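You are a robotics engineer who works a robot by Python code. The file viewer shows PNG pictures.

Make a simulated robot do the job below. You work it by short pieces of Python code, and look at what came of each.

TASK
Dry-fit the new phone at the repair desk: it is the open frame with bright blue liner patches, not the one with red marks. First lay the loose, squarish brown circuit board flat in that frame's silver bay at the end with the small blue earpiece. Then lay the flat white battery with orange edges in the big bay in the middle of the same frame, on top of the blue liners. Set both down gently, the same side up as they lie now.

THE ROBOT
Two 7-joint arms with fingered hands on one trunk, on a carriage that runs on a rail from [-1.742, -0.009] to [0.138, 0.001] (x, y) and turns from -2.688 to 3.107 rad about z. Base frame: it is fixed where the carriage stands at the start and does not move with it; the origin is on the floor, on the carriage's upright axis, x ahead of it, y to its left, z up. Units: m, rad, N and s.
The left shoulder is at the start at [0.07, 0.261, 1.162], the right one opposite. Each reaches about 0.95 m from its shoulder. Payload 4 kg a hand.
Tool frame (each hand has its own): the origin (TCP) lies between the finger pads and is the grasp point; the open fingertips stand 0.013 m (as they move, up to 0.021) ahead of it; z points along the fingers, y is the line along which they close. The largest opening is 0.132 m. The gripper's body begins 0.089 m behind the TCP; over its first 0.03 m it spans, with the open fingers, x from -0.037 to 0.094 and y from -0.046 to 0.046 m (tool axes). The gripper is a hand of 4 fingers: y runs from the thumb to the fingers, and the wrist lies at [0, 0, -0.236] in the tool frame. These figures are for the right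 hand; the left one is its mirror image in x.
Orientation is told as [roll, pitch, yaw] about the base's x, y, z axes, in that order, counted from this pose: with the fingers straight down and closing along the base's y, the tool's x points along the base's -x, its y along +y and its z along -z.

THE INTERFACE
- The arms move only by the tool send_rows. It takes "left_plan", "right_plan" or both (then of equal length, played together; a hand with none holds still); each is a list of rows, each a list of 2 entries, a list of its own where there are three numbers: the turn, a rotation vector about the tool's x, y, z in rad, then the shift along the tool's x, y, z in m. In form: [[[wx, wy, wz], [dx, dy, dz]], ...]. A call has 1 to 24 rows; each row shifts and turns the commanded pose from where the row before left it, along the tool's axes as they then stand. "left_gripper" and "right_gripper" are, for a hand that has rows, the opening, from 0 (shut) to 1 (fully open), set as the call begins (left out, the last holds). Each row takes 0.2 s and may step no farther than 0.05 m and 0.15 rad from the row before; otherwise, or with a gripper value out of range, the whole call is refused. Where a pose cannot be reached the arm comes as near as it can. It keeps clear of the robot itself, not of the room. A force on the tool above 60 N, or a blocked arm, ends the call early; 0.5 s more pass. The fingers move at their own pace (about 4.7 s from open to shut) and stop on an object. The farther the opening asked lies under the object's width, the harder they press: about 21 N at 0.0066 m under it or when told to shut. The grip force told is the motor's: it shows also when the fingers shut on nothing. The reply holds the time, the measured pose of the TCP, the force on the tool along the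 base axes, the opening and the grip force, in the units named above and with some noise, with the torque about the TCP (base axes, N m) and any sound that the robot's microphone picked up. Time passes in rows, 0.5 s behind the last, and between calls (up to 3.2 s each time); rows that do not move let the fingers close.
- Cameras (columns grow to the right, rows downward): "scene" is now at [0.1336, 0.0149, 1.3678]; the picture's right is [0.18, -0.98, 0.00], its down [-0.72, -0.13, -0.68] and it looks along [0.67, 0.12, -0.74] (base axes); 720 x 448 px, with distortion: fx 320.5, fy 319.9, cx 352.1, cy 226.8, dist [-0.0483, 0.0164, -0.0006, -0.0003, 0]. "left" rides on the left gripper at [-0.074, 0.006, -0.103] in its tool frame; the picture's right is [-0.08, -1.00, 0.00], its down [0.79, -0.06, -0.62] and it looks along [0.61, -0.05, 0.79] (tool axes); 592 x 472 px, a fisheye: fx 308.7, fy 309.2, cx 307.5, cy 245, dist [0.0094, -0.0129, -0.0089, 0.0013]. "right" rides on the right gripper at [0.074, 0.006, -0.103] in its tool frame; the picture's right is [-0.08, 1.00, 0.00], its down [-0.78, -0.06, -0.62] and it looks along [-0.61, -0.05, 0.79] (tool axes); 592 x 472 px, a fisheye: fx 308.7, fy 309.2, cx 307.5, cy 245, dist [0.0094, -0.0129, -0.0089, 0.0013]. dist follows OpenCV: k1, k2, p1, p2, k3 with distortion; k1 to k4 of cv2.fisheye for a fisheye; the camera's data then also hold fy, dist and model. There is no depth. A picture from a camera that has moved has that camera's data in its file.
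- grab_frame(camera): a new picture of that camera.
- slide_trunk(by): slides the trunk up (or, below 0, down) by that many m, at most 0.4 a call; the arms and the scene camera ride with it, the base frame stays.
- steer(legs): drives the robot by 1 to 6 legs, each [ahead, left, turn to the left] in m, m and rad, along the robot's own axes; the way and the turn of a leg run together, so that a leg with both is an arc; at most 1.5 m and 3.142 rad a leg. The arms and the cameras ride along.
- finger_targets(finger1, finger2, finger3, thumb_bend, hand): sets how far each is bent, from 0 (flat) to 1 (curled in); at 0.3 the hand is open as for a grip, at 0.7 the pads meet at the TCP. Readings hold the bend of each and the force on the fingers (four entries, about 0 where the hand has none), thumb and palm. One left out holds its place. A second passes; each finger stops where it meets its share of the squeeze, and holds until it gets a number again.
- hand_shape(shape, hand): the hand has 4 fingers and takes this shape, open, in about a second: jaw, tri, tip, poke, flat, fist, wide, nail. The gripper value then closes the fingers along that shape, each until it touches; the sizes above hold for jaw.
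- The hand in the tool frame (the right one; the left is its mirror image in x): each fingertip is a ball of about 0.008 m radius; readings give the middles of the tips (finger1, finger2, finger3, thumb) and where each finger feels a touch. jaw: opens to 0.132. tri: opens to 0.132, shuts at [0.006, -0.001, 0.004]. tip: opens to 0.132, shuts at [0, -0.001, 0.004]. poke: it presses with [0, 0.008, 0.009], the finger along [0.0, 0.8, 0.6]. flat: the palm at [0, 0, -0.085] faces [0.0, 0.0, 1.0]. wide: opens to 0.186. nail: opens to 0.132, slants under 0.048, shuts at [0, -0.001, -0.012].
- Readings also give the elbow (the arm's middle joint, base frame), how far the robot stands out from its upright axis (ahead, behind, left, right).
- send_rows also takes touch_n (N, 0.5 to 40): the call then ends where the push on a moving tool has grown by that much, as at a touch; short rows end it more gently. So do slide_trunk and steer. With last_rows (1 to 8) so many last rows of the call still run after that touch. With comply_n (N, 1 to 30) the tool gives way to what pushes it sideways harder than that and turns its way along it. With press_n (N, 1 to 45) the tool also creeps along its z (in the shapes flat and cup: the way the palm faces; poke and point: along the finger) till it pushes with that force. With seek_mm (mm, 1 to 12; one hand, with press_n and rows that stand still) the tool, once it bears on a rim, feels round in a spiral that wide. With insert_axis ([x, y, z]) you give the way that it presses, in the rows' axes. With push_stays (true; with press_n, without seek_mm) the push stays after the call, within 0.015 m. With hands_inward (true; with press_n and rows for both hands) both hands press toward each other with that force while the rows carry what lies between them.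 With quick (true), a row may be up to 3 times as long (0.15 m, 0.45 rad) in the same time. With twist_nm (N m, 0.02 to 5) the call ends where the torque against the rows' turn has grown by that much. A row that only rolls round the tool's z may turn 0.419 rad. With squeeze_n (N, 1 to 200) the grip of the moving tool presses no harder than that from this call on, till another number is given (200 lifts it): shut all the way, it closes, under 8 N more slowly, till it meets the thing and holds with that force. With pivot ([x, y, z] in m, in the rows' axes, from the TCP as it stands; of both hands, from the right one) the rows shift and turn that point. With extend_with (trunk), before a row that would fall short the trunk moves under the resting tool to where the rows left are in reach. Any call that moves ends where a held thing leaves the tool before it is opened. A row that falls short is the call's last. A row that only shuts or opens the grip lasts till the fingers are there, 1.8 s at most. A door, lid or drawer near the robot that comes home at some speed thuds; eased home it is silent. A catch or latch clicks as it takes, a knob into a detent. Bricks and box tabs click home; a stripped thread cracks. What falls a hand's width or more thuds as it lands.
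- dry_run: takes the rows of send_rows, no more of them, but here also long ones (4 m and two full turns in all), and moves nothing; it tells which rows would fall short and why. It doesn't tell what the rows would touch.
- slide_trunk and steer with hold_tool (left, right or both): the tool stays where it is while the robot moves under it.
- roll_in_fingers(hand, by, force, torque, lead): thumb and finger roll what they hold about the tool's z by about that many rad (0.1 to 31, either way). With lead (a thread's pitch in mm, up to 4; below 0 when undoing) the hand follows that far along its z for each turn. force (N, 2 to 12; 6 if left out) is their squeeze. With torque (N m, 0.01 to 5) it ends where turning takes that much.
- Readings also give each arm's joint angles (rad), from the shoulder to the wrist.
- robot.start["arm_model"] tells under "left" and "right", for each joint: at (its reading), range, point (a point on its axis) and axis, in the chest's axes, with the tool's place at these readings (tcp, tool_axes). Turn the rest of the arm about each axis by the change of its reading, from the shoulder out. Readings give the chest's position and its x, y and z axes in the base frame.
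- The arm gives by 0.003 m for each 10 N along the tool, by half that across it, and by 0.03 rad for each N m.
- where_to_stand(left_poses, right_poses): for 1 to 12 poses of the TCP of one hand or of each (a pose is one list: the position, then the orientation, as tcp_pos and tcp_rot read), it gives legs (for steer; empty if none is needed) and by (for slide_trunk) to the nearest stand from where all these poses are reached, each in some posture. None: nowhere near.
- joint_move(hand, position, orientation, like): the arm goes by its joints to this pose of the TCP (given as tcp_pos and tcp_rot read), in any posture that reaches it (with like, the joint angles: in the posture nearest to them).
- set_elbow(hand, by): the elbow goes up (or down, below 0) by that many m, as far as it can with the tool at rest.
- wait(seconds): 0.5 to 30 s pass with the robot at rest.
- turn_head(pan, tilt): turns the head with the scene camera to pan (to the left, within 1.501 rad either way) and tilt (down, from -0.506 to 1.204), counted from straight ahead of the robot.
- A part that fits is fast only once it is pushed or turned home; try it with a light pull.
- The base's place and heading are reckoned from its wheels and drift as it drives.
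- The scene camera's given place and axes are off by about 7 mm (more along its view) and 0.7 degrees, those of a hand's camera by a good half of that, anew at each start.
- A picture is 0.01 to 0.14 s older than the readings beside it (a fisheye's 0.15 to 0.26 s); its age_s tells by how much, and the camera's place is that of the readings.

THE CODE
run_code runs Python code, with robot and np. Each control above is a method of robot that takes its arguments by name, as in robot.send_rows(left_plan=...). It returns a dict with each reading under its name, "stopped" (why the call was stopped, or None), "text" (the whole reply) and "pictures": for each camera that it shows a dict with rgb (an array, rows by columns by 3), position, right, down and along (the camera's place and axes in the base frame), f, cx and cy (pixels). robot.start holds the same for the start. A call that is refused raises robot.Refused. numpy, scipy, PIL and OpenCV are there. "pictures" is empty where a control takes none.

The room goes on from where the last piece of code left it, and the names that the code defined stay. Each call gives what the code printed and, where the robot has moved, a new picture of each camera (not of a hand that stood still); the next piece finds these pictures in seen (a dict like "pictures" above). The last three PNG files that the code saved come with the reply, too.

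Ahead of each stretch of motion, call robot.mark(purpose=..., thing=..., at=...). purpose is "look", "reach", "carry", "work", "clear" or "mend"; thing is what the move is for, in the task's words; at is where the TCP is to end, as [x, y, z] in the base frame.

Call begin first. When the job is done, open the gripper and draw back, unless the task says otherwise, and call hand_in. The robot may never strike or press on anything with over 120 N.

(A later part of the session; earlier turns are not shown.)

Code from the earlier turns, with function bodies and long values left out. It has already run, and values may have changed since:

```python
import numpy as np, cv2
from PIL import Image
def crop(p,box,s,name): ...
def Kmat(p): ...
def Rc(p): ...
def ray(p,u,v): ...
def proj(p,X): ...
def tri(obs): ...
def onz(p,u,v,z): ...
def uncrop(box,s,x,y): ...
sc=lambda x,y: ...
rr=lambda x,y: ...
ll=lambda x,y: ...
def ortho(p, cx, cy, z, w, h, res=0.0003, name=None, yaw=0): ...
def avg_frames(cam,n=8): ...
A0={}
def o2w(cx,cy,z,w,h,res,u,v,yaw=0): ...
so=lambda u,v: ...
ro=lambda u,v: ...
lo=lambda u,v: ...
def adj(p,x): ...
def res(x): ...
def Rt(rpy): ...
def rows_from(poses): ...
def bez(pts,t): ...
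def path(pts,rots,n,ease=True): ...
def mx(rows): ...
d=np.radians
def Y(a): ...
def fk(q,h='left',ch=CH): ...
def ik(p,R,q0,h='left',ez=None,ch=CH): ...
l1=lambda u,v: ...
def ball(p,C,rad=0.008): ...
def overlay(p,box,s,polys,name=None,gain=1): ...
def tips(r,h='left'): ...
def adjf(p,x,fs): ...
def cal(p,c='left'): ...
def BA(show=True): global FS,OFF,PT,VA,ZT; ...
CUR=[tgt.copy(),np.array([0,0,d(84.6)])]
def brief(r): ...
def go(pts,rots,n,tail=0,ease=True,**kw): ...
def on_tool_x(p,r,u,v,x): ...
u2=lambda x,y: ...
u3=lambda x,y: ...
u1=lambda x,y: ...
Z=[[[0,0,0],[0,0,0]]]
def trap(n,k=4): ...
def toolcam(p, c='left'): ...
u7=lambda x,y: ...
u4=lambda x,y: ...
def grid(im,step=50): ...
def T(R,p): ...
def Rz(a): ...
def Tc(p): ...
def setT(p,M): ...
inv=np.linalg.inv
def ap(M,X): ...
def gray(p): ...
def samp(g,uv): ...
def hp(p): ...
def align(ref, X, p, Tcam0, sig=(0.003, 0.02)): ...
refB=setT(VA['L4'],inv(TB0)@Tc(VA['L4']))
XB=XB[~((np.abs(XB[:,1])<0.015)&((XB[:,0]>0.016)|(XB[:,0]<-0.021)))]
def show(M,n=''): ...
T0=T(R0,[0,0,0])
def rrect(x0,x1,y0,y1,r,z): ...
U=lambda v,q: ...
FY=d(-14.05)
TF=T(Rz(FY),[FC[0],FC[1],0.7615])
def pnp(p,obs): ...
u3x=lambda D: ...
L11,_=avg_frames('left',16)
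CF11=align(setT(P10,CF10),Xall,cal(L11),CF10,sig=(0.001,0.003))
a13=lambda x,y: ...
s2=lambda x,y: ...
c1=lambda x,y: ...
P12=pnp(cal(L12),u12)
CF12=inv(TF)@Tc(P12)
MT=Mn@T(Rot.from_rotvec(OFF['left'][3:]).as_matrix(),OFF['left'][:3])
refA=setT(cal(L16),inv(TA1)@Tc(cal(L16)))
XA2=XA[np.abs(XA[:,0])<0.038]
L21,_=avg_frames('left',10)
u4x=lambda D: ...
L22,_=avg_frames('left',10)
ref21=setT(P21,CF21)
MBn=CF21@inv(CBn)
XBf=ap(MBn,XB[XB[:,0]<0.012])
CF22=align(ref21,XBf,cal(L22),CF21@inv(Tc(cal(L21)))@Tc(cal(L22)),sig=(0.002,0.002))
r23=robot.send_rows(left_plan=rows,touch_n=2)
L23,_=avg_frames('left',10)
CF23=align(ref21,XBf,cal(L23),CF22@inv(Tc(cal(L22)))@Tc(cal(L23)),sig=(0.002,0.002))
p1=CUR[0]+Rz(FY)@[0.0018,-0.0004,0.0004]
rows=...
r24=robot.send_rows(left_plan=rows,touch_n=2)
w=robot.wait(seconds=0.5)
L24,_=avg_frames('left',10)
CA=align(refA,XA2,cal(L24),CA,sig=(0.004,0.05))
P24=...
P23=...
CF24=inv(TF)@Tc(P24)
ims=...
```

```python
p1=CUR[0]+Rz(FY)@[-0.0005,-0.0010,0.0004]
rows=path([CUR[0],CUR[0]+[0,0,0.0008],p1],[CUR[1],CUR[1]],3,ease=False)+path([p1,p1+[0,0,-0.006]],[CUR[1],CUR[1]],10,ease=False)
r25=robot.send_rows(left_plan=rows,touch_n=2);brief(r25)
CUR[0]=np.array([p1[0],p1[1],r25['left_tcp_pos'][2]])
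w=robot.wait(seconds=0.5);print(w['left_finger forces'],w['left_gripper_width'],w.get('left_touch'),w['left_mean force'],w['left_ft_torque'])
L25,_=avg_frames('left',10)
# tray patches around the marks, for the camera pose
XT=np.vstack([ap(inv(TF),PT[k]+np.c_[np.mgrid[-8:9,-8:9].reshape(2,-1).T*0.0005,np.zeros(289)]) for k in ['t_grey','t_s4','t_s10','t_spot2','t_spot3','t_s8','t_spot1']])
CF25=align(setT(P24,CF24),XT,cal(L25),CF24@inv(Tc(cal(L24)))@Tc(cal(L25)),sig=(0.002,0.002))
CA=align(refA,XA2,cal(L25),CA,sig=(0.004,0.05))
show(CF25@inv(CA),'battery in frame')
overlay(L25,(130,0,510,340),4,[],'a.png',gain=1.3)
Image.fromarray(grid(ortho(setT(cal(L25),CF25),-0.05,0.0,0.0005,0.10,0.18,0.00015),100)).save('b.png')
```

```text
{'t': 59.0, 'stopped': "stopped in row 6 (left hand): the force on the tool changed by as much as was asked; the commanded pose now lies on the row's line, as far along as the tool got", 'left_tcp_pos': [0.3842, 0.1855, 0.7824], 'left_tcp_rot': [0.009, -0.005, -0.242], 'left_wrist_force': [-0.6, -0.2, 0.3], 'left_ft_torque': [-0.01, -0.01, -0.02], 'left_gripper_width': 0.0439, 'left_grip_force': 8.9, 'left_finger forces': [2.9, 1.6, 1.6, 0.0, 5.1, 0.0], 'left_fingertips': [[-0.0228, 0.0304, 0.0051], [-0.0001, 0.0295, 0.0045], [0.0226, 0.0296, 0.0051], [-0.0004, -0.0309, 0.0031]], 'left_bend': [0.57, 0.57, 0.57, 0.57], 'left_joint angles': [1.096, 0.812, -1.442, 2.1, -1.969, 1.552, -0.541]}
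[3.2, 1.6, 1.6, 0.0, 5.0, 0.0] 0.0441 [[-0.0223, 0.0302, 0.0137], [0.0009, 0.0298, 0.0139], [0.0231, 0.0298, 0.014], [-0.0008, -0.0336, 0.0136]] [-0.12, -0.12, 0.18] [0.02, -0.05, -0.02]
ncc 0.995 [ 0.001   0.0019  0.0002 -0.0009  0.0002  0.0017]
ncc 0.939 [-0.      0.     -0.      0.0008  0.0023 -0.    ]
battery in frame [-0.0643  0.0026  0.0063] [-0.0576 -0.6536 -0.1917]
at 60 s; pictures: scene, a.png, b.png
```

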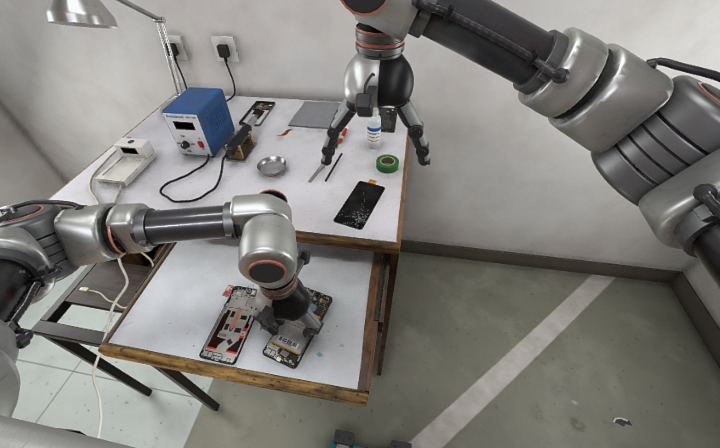

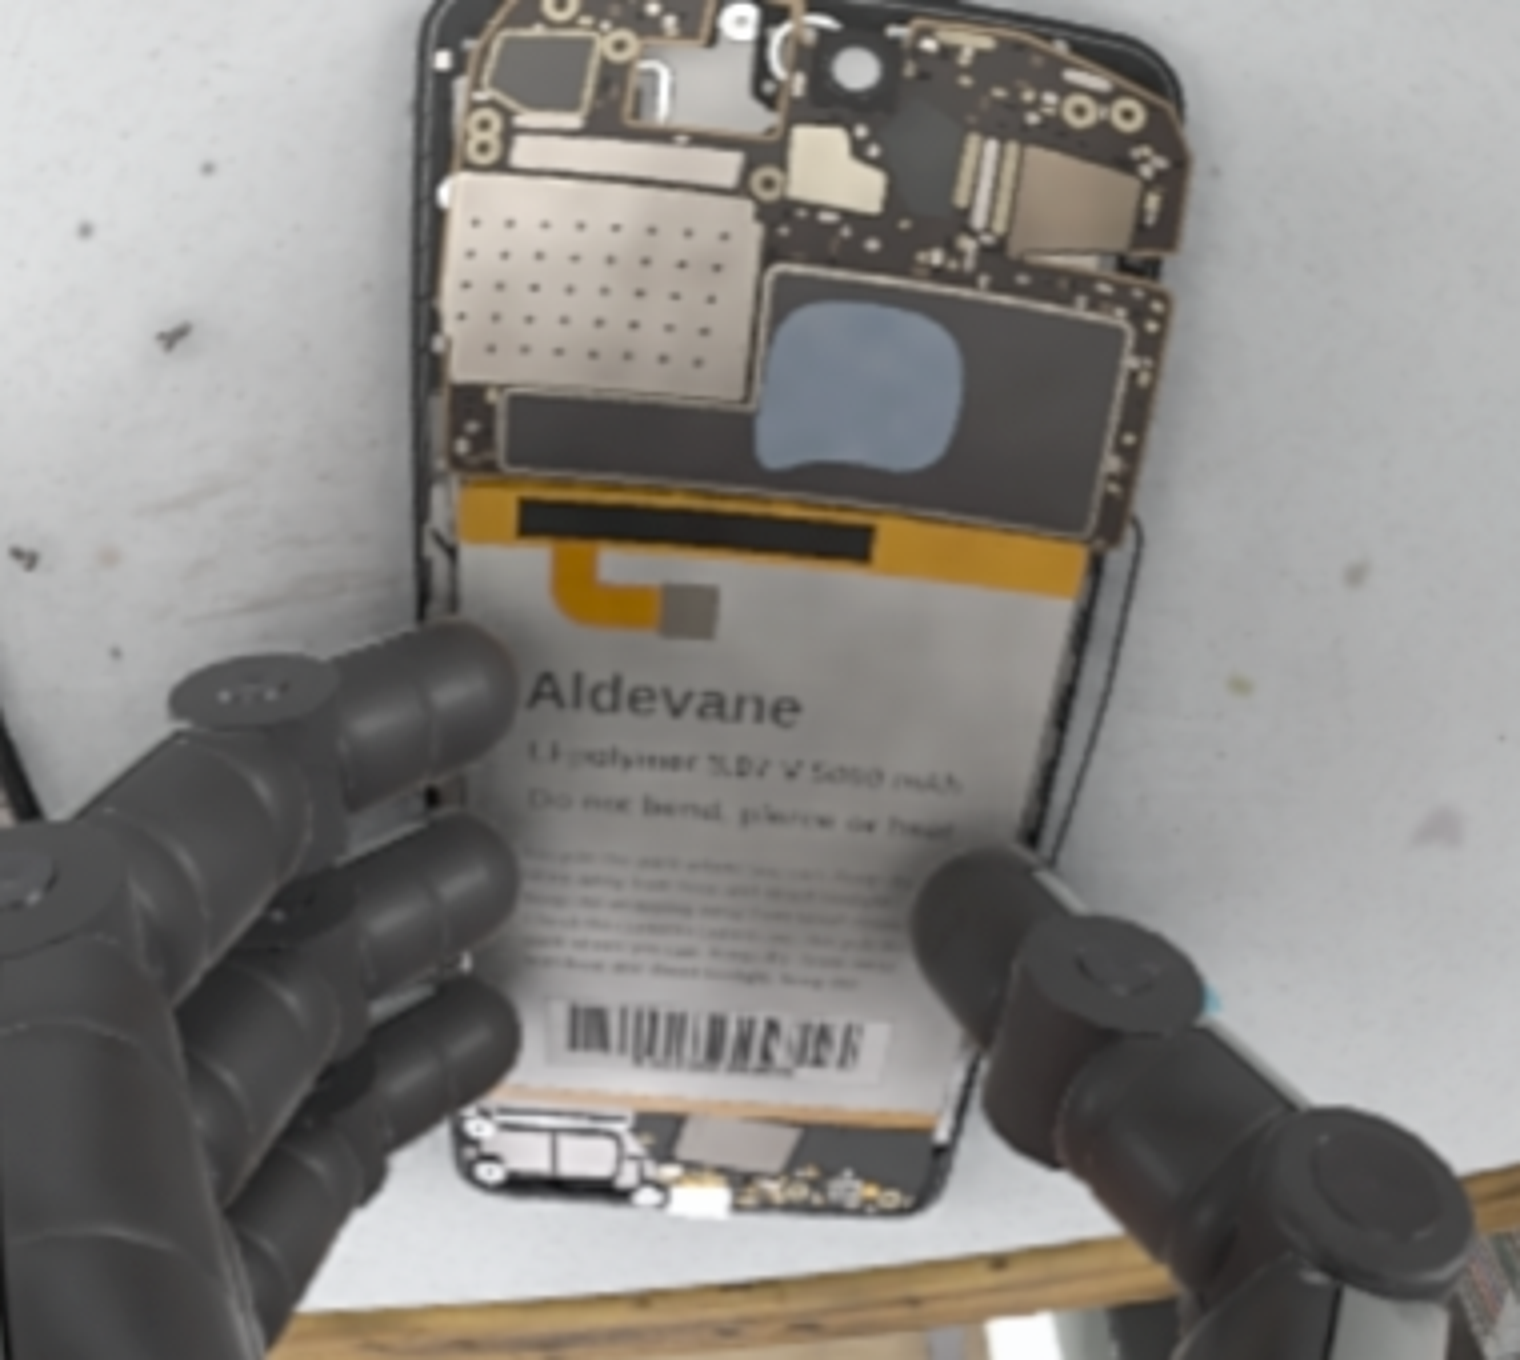

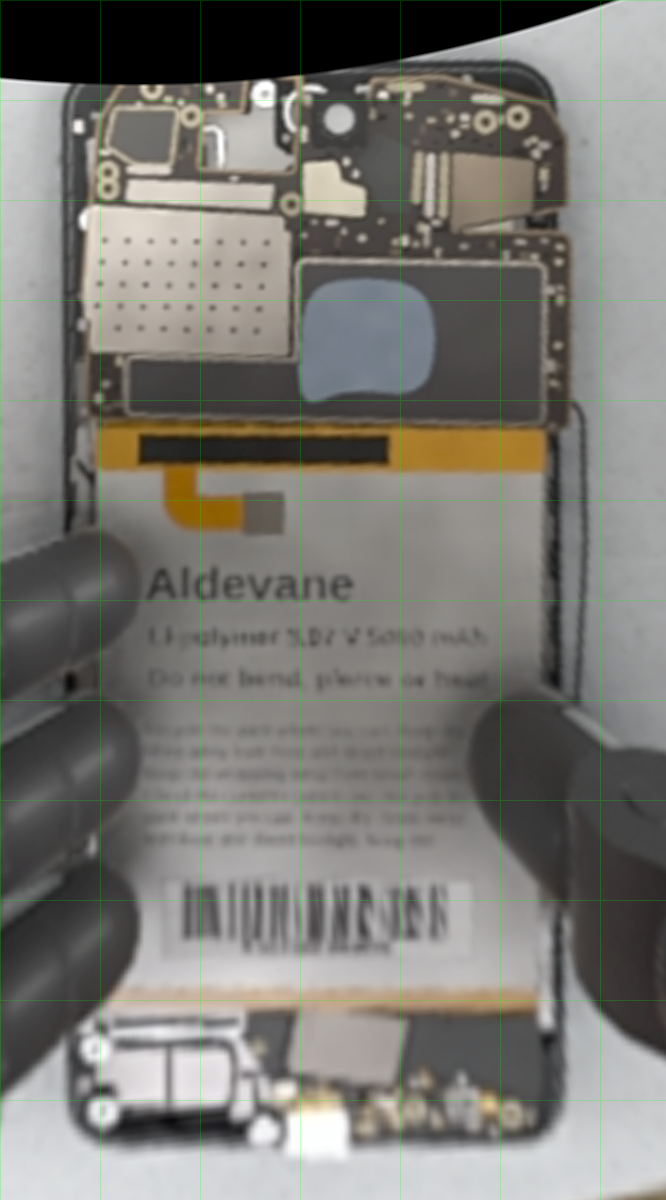

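```python
rn=CUR[1]+[0,d(-0.8),0]
p1=CUR[0]+Rz(FY)@[-0.0015,0.0001,-0.0002]
rows=path([CUR[0],CUR[0]+[0,0,0.0005],p1],[CUR[1],rn],3,ease=False)+path([p1,p1+[0,0,-0.005]],[rn,rn],10,ease=False)
r26=robot.send_rows(left_plan=rows,touch_n=2);brief(r26)
CUR[0]=np.array([p1[0],p1[1],r26['left_tcp_pos'][2]]);CUR[1]=rn
w=robot.wait(seconds=0.5);print(w['left_finger forces'],w['left_gripper_width'],w.get('left_touch'),w['left_mean force'],w['left_ft_torque'])
L26,_=avg_frames('left',10)
CF26=align(setT(P24,CF24),XT,cal(L26),CF25@inv(Tc(cal(L25)))@Tc(cal(L26)),sig=(0.002,0.004))
CA=align(refA,XA2,cal(L26),CA,sig=(0.004,0.05))
show(CF26@inv(CA),'battery in frame');show(T0@MT@inv(CA),'battery in tool')
overlay(L26,(130,0,510,340),4,[],'a.png',gain=1.3)
Image.fromarray(grid(ortho(setT(cal(L26),CF26),-0.05,0.0,0.0005,0.10,0.18,0.00015),100)).save('b.png')
```

```text
{'t': 61.2, 'stopped': "stopped in row 6 (left hand): the force on the tool changed by as much as was asked; the commanded pose now lies on the row's line, as far along as the tool got", 'left_tcp_pos': [0.3828, 0.187, 0.7823], 'left_tcp_rot': [0.007, -0.018, -0.243], 'left_wrist_force': [0.0, 0.2, -0.4], 'left_ft_torque': [0.03, -0.03, -0.01], 'left_gripper_width': 0.0441, 'left_grip_force': 9.0, 'left_finger forces': [2.9, 1.6, 1.6, 0.0, 5.1, 0.0], 'left_fingertips': [[-0.0228, 0.0304, 0.0051], [-0.0001, 0.0295, 0.0045], [0.0226, 0.0296, 0.0051], [-0.0004, -0.0309, 0.0031]], 'left_bend': [0.57, 0.57, 0.57, 0.57], 'left_joint angles': [1.093, 0.82, -1.442, 2.115, -1.981, 1.543, -0.536]}
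[3.2, 1.6, 1.5, 0.0, 5.1, 0.0] 0.0441 [[-0.0218, 0.0301, 0.0138], [0.0009, 0.0308, 0.0146], [0.0238, 0.0294, 0.0141], [-0.001, -0.0338, 0.0134]] [0.02, -0.22, 0.47] [0.01, -0.07, 0.01]
ncc 0.99 [-0.0006 -0.0001  0.0005  0.0008  0.0018 -0.0003]
ncc 0.938 [ 0.     -0.      0.      0.0002 -0.     -0.0001]
battery in frame [-0.0659  0.0027  0.0059] [-0.2706 -1.4275 -0.1819]
battery in tool [ 0.001  -0.0022 -0.0133] [-0.6098 -0.5527 -0.1975]
at 62 s; pictures: scene, a.png, b.png
```

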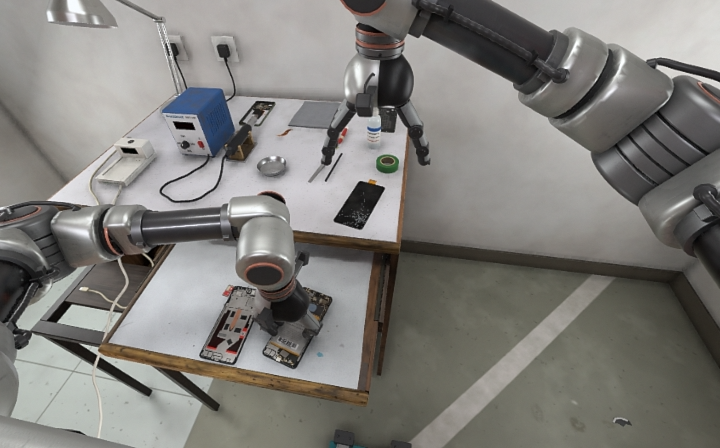

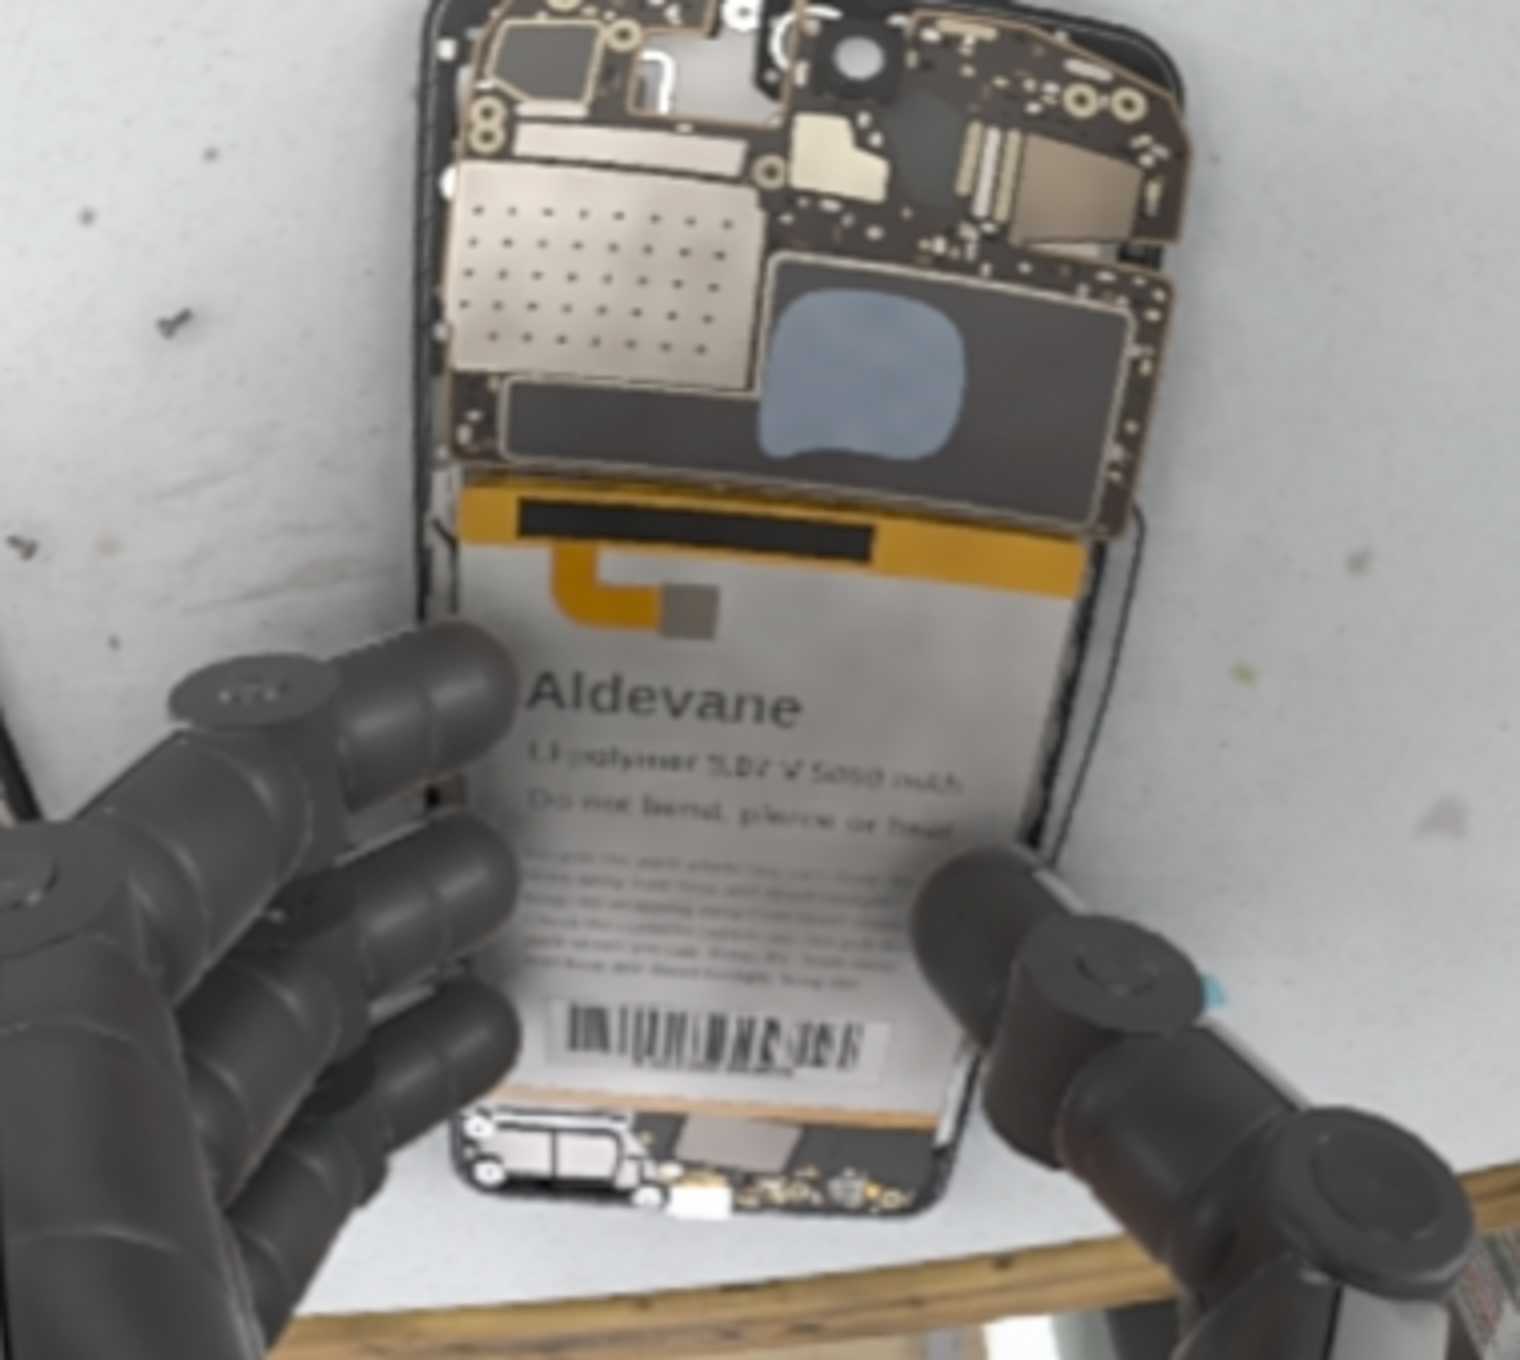

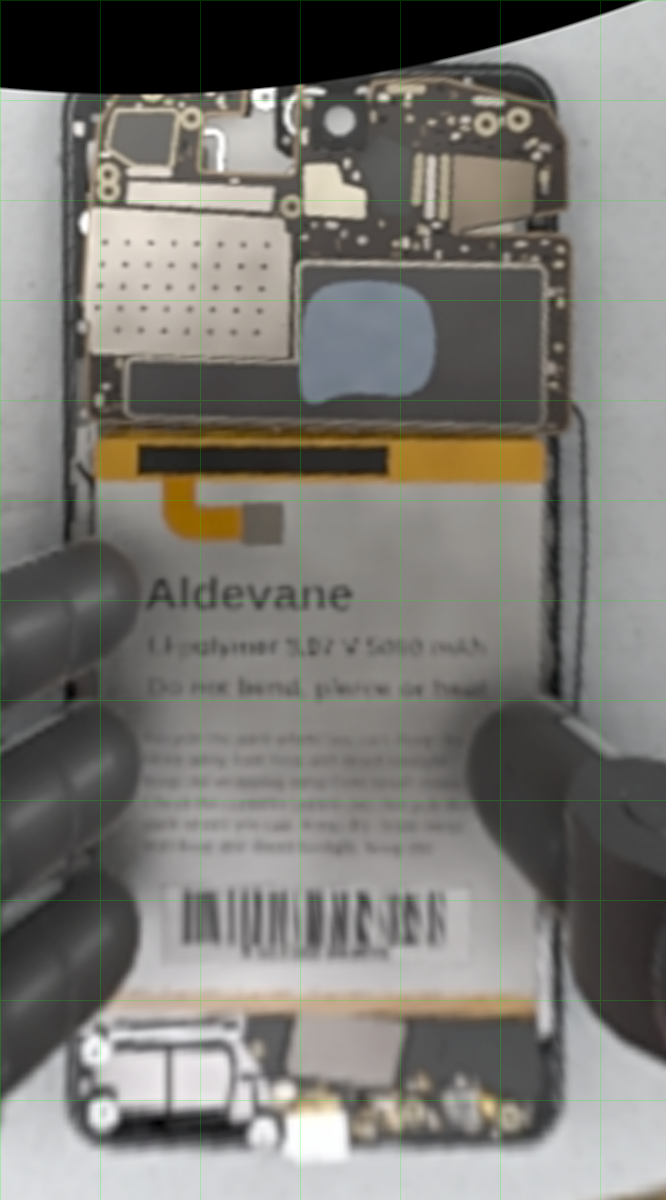

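```python
robot.mark(purpose="clear",thing="white battery with orange edges",at=[0.3828,0.187,0.7823])
r27=robot.send_rows(left_plan=Z*4,left_gripper=0.051/0.132);brief(r27)
print([ (k,v) for k,v in r27.items() if 'touch' in k or 'sound' in k or 'mean' in k])
L27,_=avg_frames('left',10)
CF27=align(setT(P24,CF24),XT,cal(L27),CF26,sig=(0.002,0.004))
CA27=align(refA,XA2,cal(L27),CA,sig=(0.008,0.1))
M=CF27@inv(CA27);show(M,'battery in frame')
print(ap(M,[[0.042,0.032,0],[0.042,-0.032,0],[-0.042,-0.032,0],[-0.042,0.032,0]]))
overlay(L27,(130,0,510,340),4,[],'a.png',gain=1.3)
Image.fromarray(grid(ortho(setT(cal(L27),CF27),-0.05,0.0,0.0005,0.10,0.18,0.00015),100)).save('b.png')
```

```text
{'t': 63.0, 'stopped': None, 'left_tcp_pos': [0.3829, 0.1873, 0.7824], 'left_tcp_rot': [0.006, -0.016, -0.243], 'left_wrist_force': [0.2, 0.5, 1.3], 'left_ft_torque': [-0.02, -0.01, -0.01], 'left_gripper_width': 0.0509, 'left_grip_force': 0.1, 'left_finger forces': [0.0, 0.0, 0.1, 0.0, 1.2, 0.1], 'left_fingertips': [[-0.023, 0.034, 0.0046], [0.0002, 0.0349, 0.005], [0.023, 0.0333, 0.0054], [-0.0001, -0.0353, 0.0038]], 'left_bend': [0.55, 0.55, 0.55, 0.55], 'left_joint angles': [1.093, 0.822, -1.44, 2.114, -1.979, 1.541, -0.538]}
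[('left_mean force', [0.11, 0.52, 0.26]), ('left_touch', [None, None, None, [0.0056, -0.0392, 0.0141]]), ('right_mean force', [0.22, 0.01, 0.21])]
ncc 0.985 [ 0.      0.0001 -0.0002  0.0005  0.0034 -0.0006]
ncc 0.952 [-0.0001  0.0006 -0.     -0.0267 -0.0135 -0.0016]
battery in frame [-0.0658  0.0023  0.0059] [ 1.2871 -0.4614 -0.1175]
[[-0.0237  0.0342  0.0069]
 [-0.0238 -0.0298  0.0055]
 [-0.1078 -0.0296  0.0048]
 [-0.1077  0.0343  0.0062]]
at 63 s; pictures: scene, left, a.png, b.png
```

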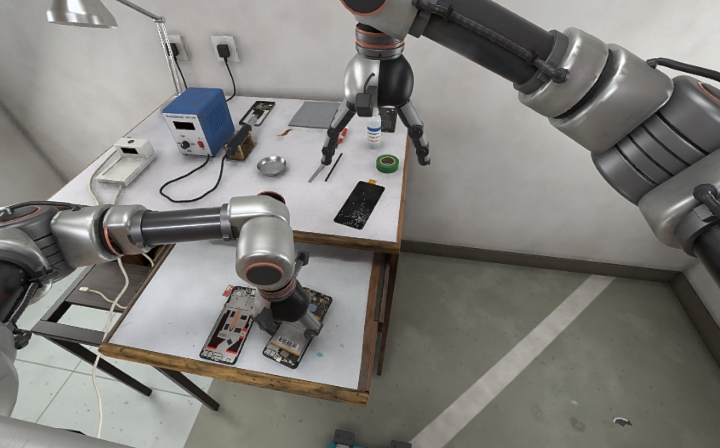

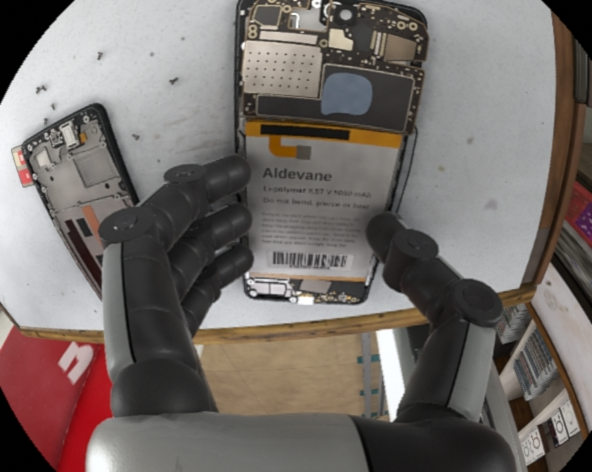

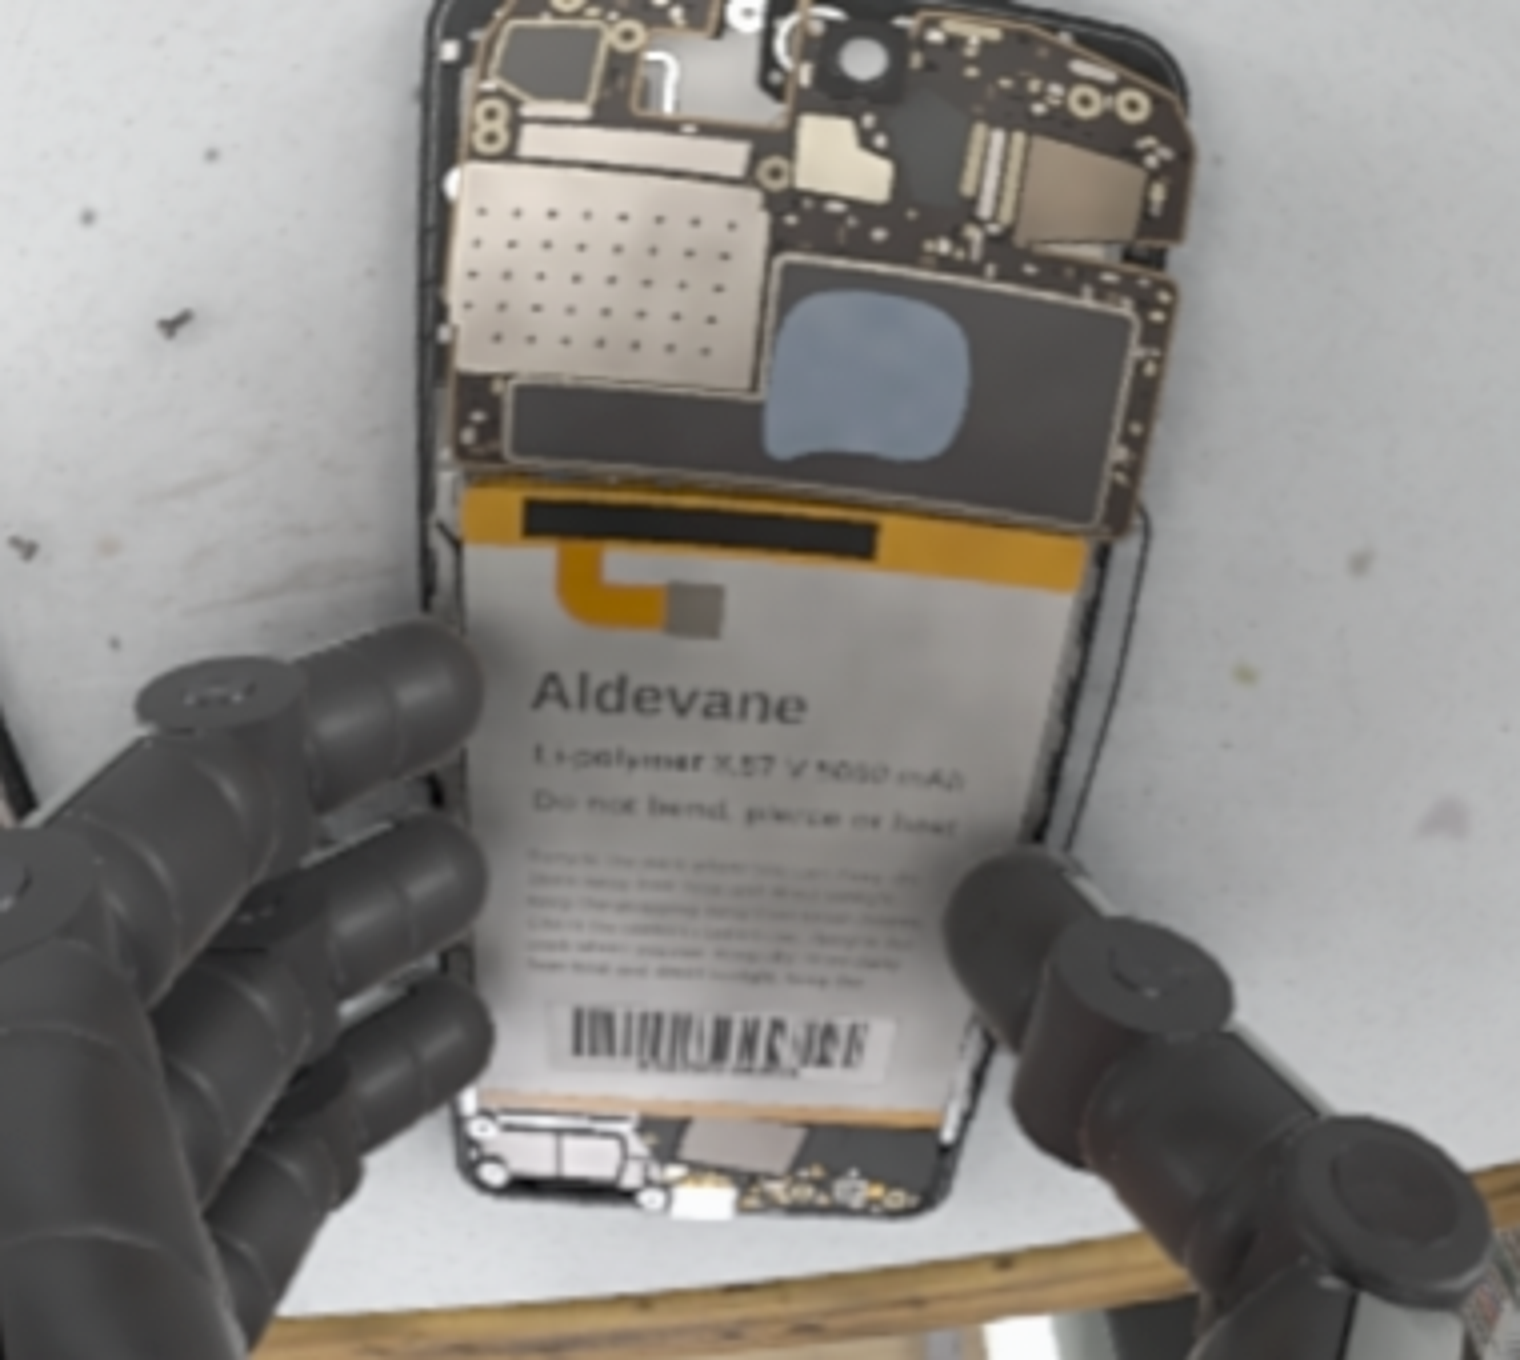

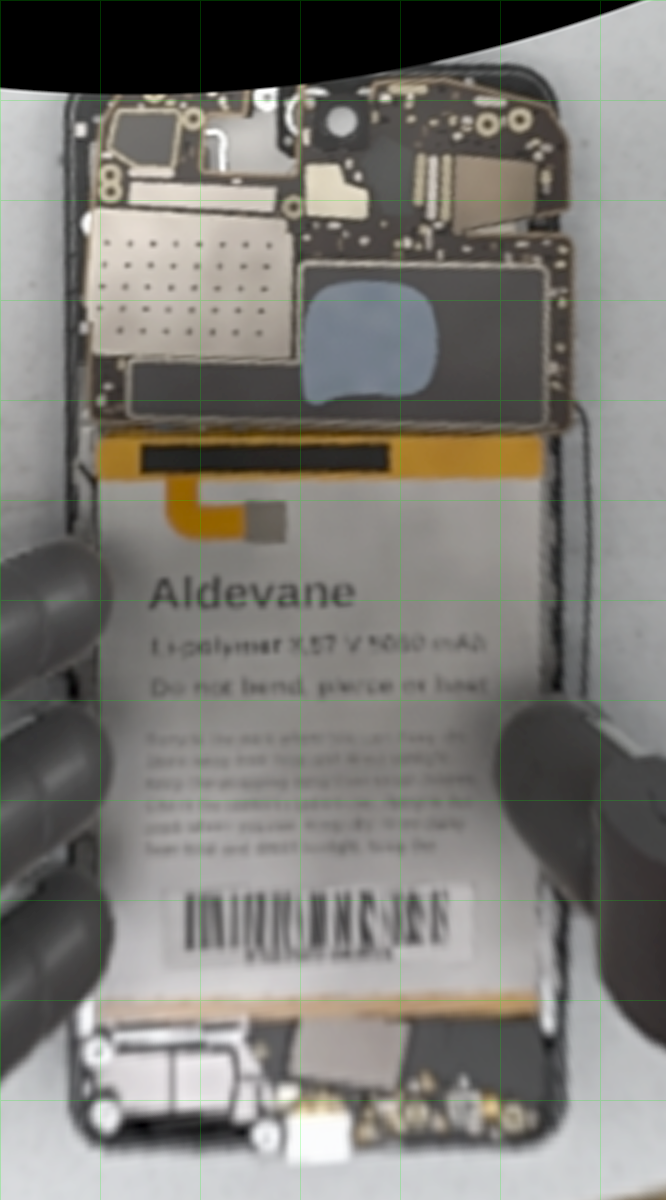

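```python
robot.mark(purpose="clear",thing="white battery with orange edges",at=[0.37,0.36,0.98])
r28=go([CUR[0]+[0,0,0.045]],[np.array([0,0,CUR[1][2]])],6,tail=1)
L28,_=avg_frames('left',10)
CF28=align(setT(P24,CF24),XT,cal(L28),CF27@inv(Tc(cal(L27)))@Tc(cal(L28)),sig=(0.004,0.004))
CA28=align(refA,XA2,cal(L28),inv(M)@CF28,sig=(0.008,0.05));show(CF28@inv(CA28),'battery in frame')
CB28=align(refB,XB,cal(L28),inv(MBn)@CF28,sig=(0.008,0.05));show(CF28@inv(CB28),'board in frame')
overlay(L28,(200,0,430,280),5,[],'a.png',gain=1.3);
```

```text
{'t': 64.6, 'stopped': None, 'left_tcp_pos': [0.3827, 0.1866, 0.827], 'left_tcp_rot': [-0.001, -0.001, -0.242], 'left_wrist_force': [0.1, -0.4, 0.2], 'left_ft_torque': [-0.01, 0.0, -0.01], 'left_gripper_width': 0.0524, 'left_grip_force': 0.0, 'left_finger forces': [0.0, 0.1, 0.1, 0.1, 0.1, 0.1], 'left_fingertips': [[-0.023, 0.034, 0.0046], [0.0002, 0.0349, 0.005], [0.023, 0.0333, 0.0054], [-0.0005, -0.0349, 0.0031]], 'left_bend': [0.55, 0.55, 0.55, 0.54], 'left_joint angles': [1.155, 0.827, -1.389, 2.15, -1.874, 1.613, -0.524]}
ncc 0.982 [ 0.0002 -0.0007 -0.0035 -0.003  -0.0021 -0.0002]
ncc 0.945 [-0.0001 -0.0001 -0.0007 -0.0016  0.0081 -0.0023]
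battery in frame [-0.0656  0.0023  0.0065] [ 1.3784 -0.93    0.0062]
ncc 0.816 [-0.0006  0.0002  0.0002 -0.0166 -0.0015  0.0156]
board in frame [0.0027 0.0008 0.0015] [-1.4864  1.155  -0.3871]
at 65 s; pictures: scene, left, a.png
```

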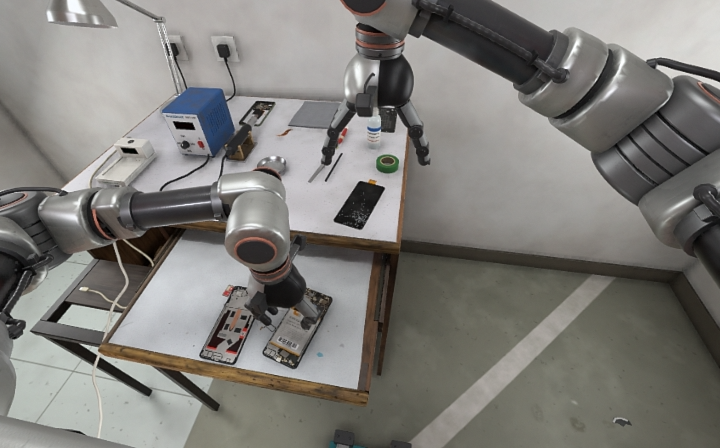

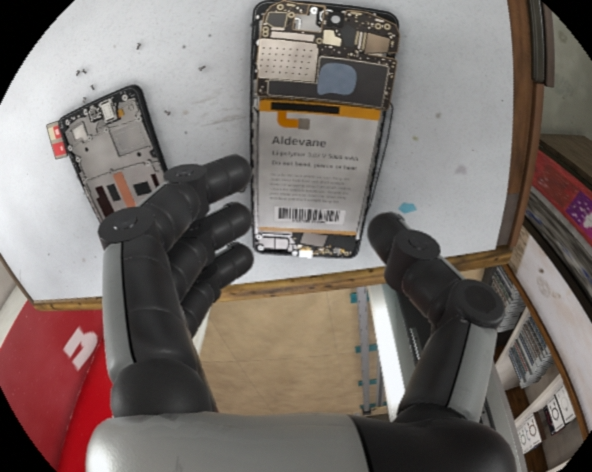

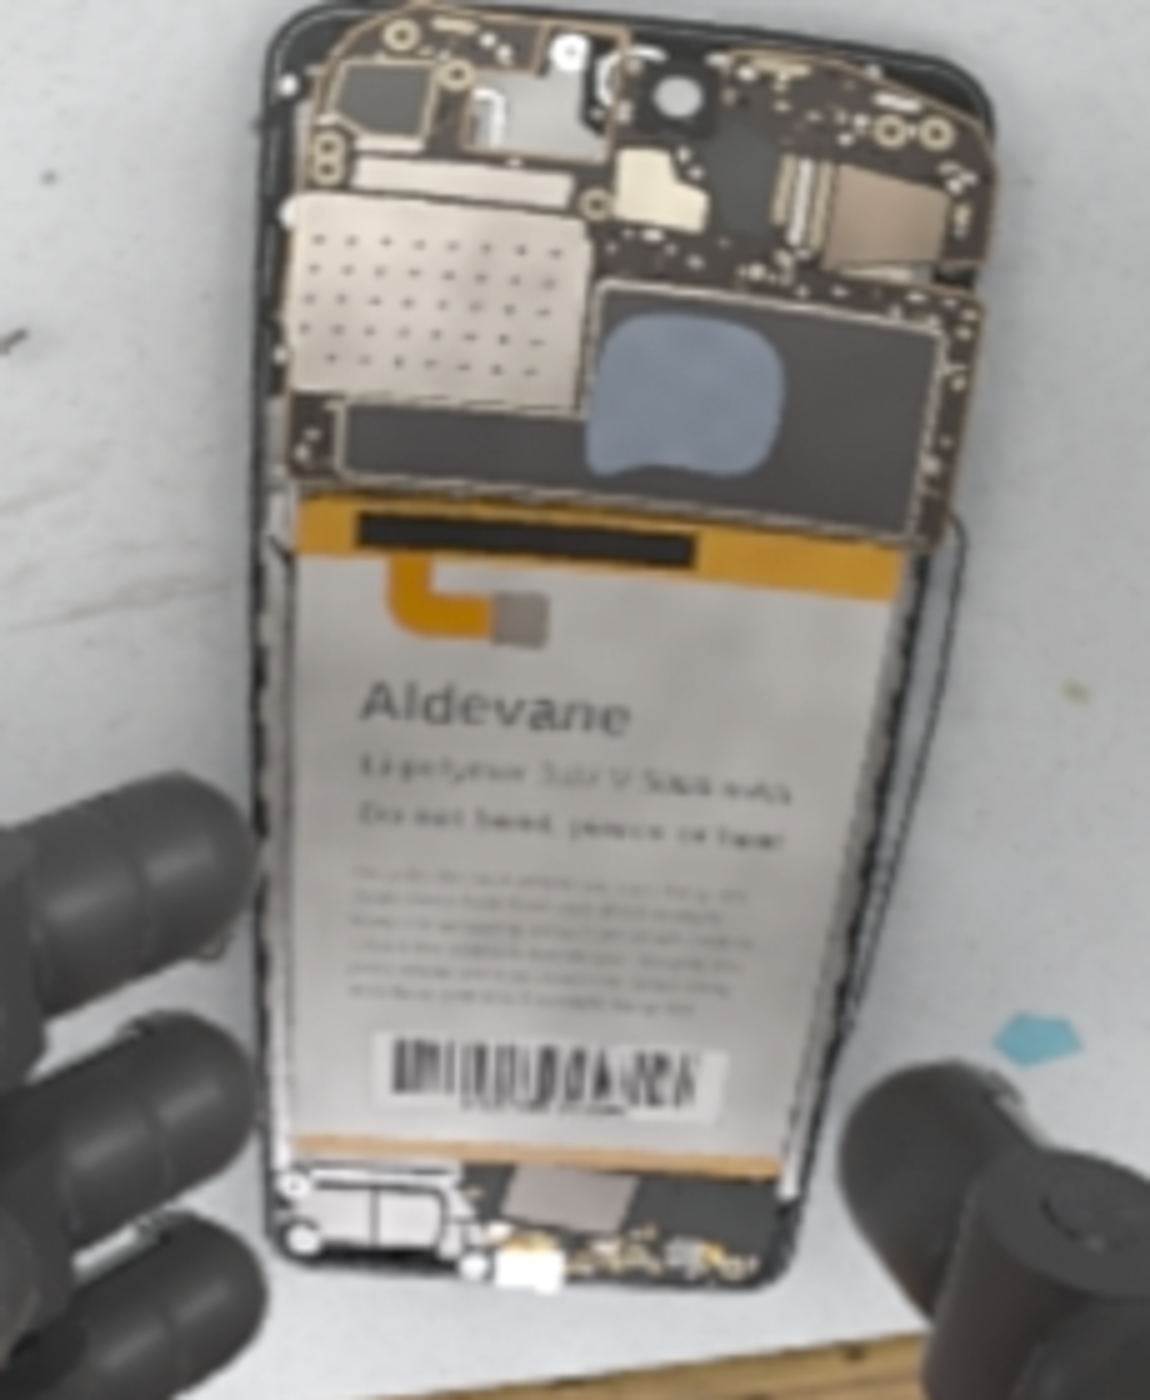

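```python
r29=go([[0.38,0.21,0.92],[0.37,0.36,0.98]],[np.array([0,0,0.])],13,left_gripper=1.0,squeeze_n=200)
S4,_=avg_frames('scene',10);R4,_=avg_frames('right',8)
crop(S4,(180,255,380,390),6,'a.png')
df=np.abs(S4['rgb'].astype(float)-A0['scene']['rgb']).mean(2)
Image.fromarray(np.clip(df*4,0,255).astype(np.uint8)).resize((1440,896)).save('b.png')
crop(R4,(335,0,455,70),9,'c.png')
```

```text
{'t': 67.5, 'stopped': None, 'left_tcp_pos': [0.3699, 0.3595, 0.9792], 'left_tcp_rot': [-0.001, -0.002, -0.008], 'left_wrist_force': [1.0, 0.1, -0.2], 'left_ft_torque': [0.0, -0.03, -0.04], 'left_gripper_width': 0.1317, 'left_grip_force': 0.2, 'left_finger forces': [0.0, 0.0, 0.0, 0.0, 0.0, 0.1], 'left_fingertips': [[-0.0227, 0.0735, 0.005], [0.0005, 0.074, 0.0062], [0.0239, 0.0741, 0.0064], [0.0004, -0.0761, 0.0036]], 'left_bend': [0.3, 0.3, 0.3, 0.3], 'left_joint angles': [1.319, 1.367, -1.126, 2.19, -1.496, 1.759, -0.759]}
at 68 s; pictures: scene, left, a.png, b.png, c.png
```

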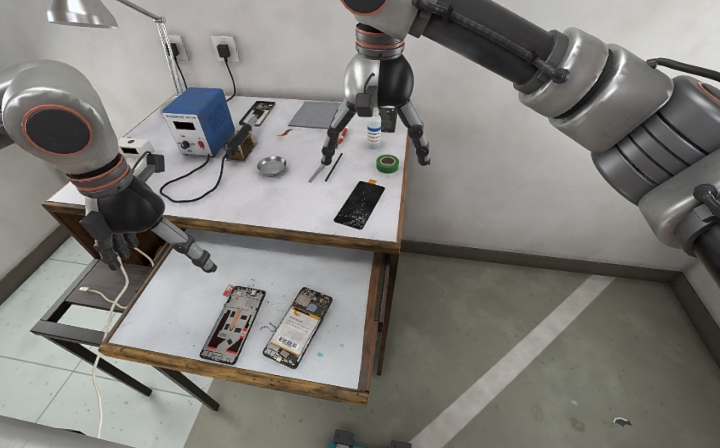

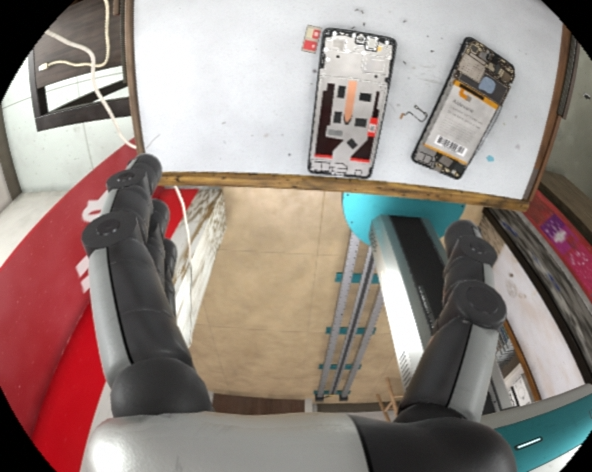

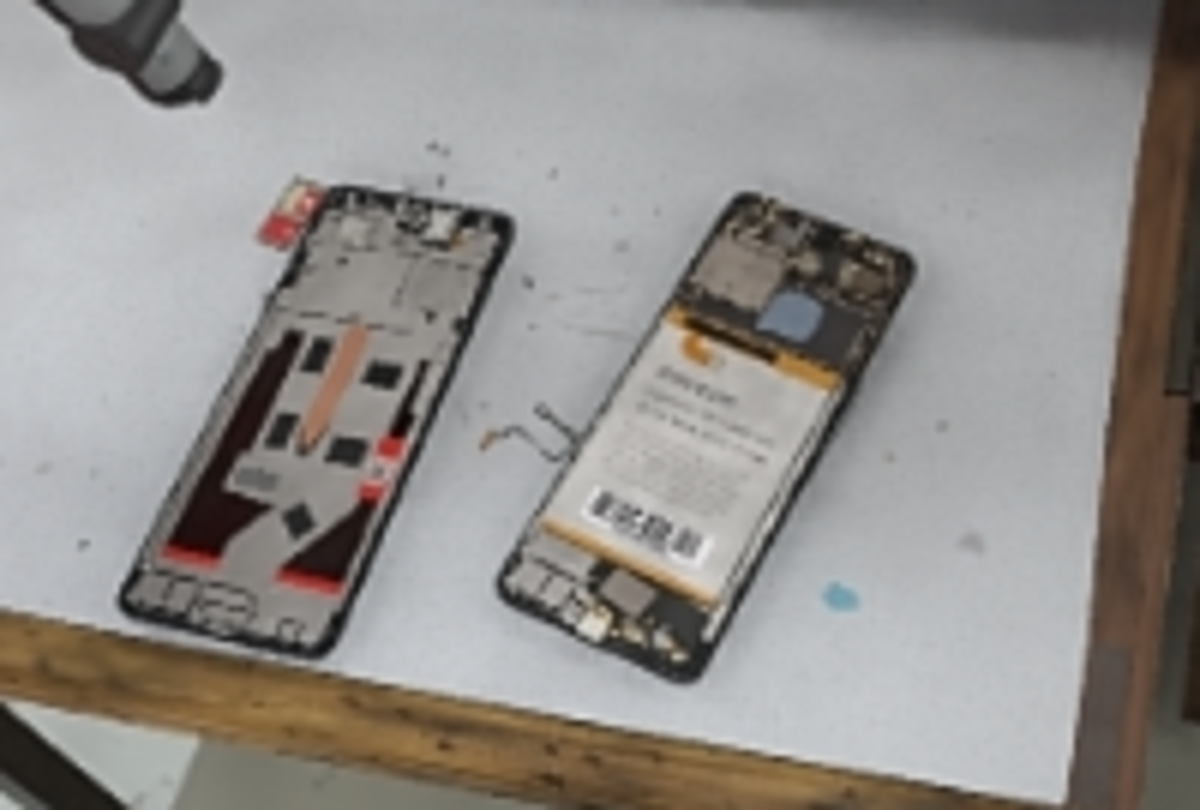

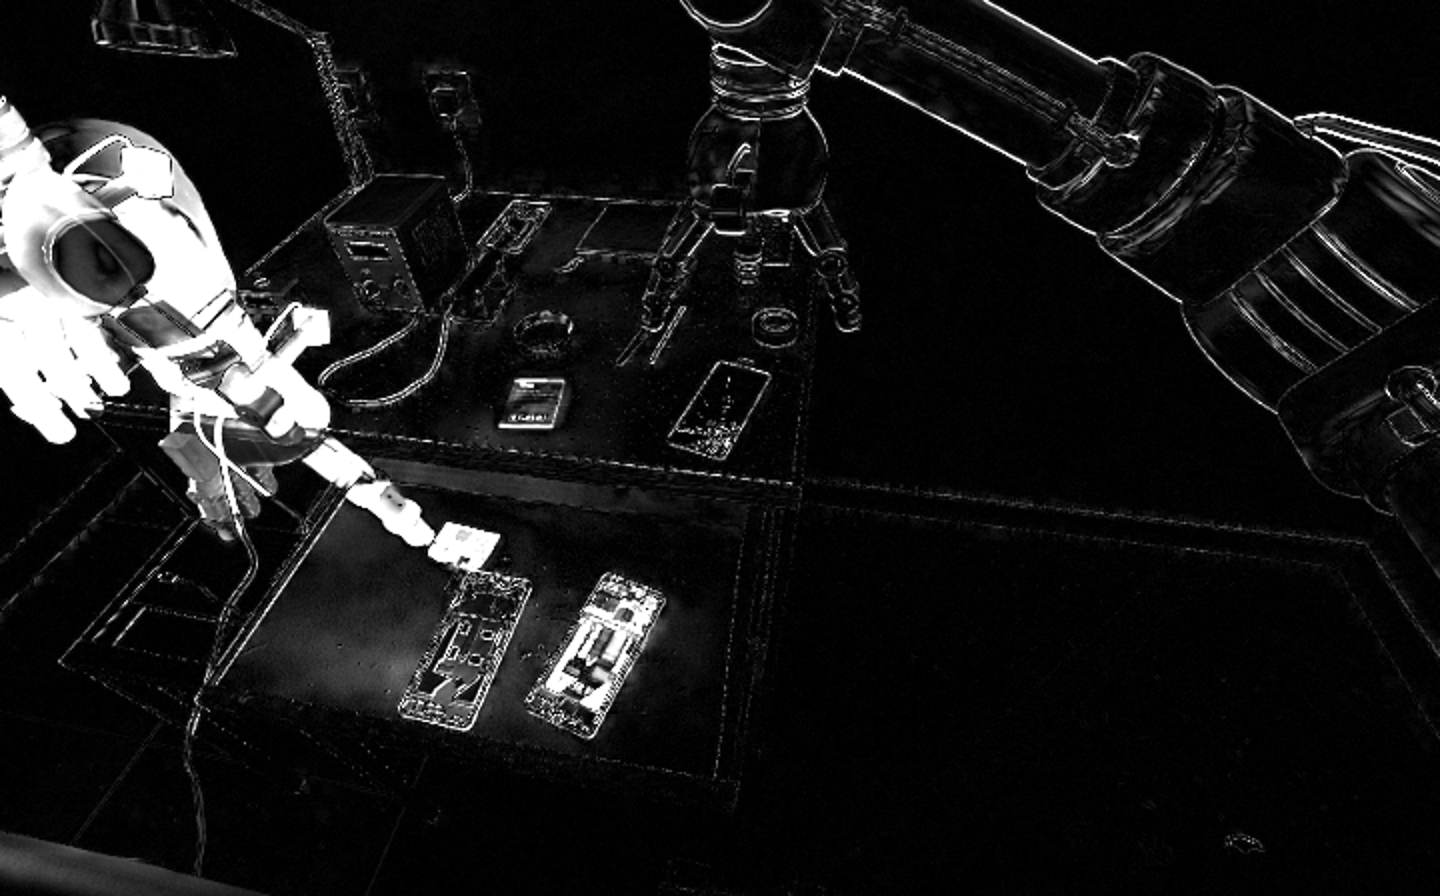

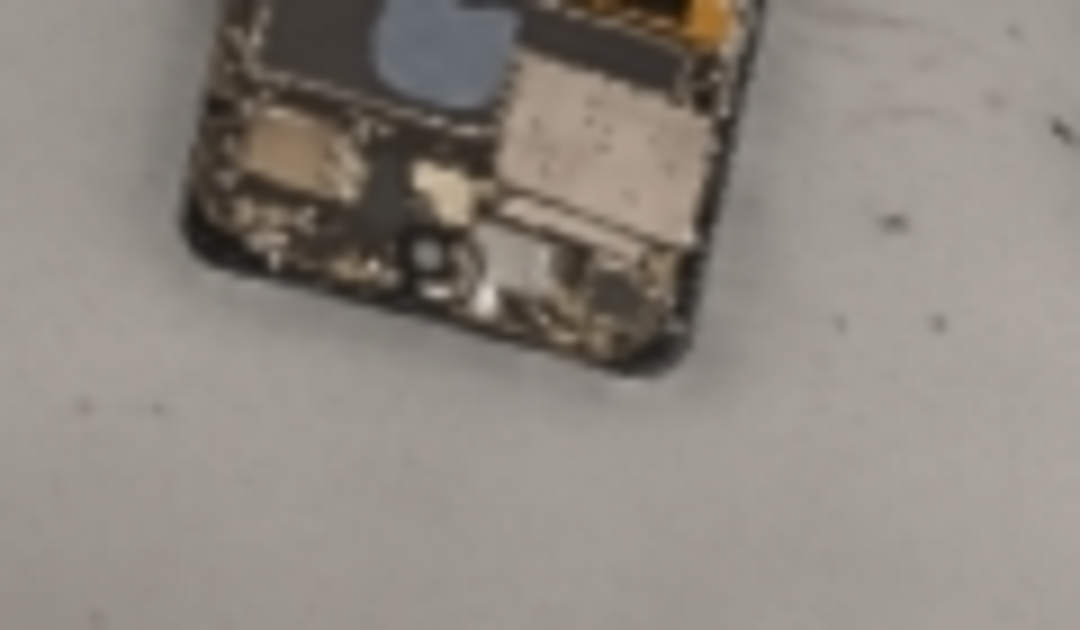

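Request:
hand_in()

```text
Handed in.
```

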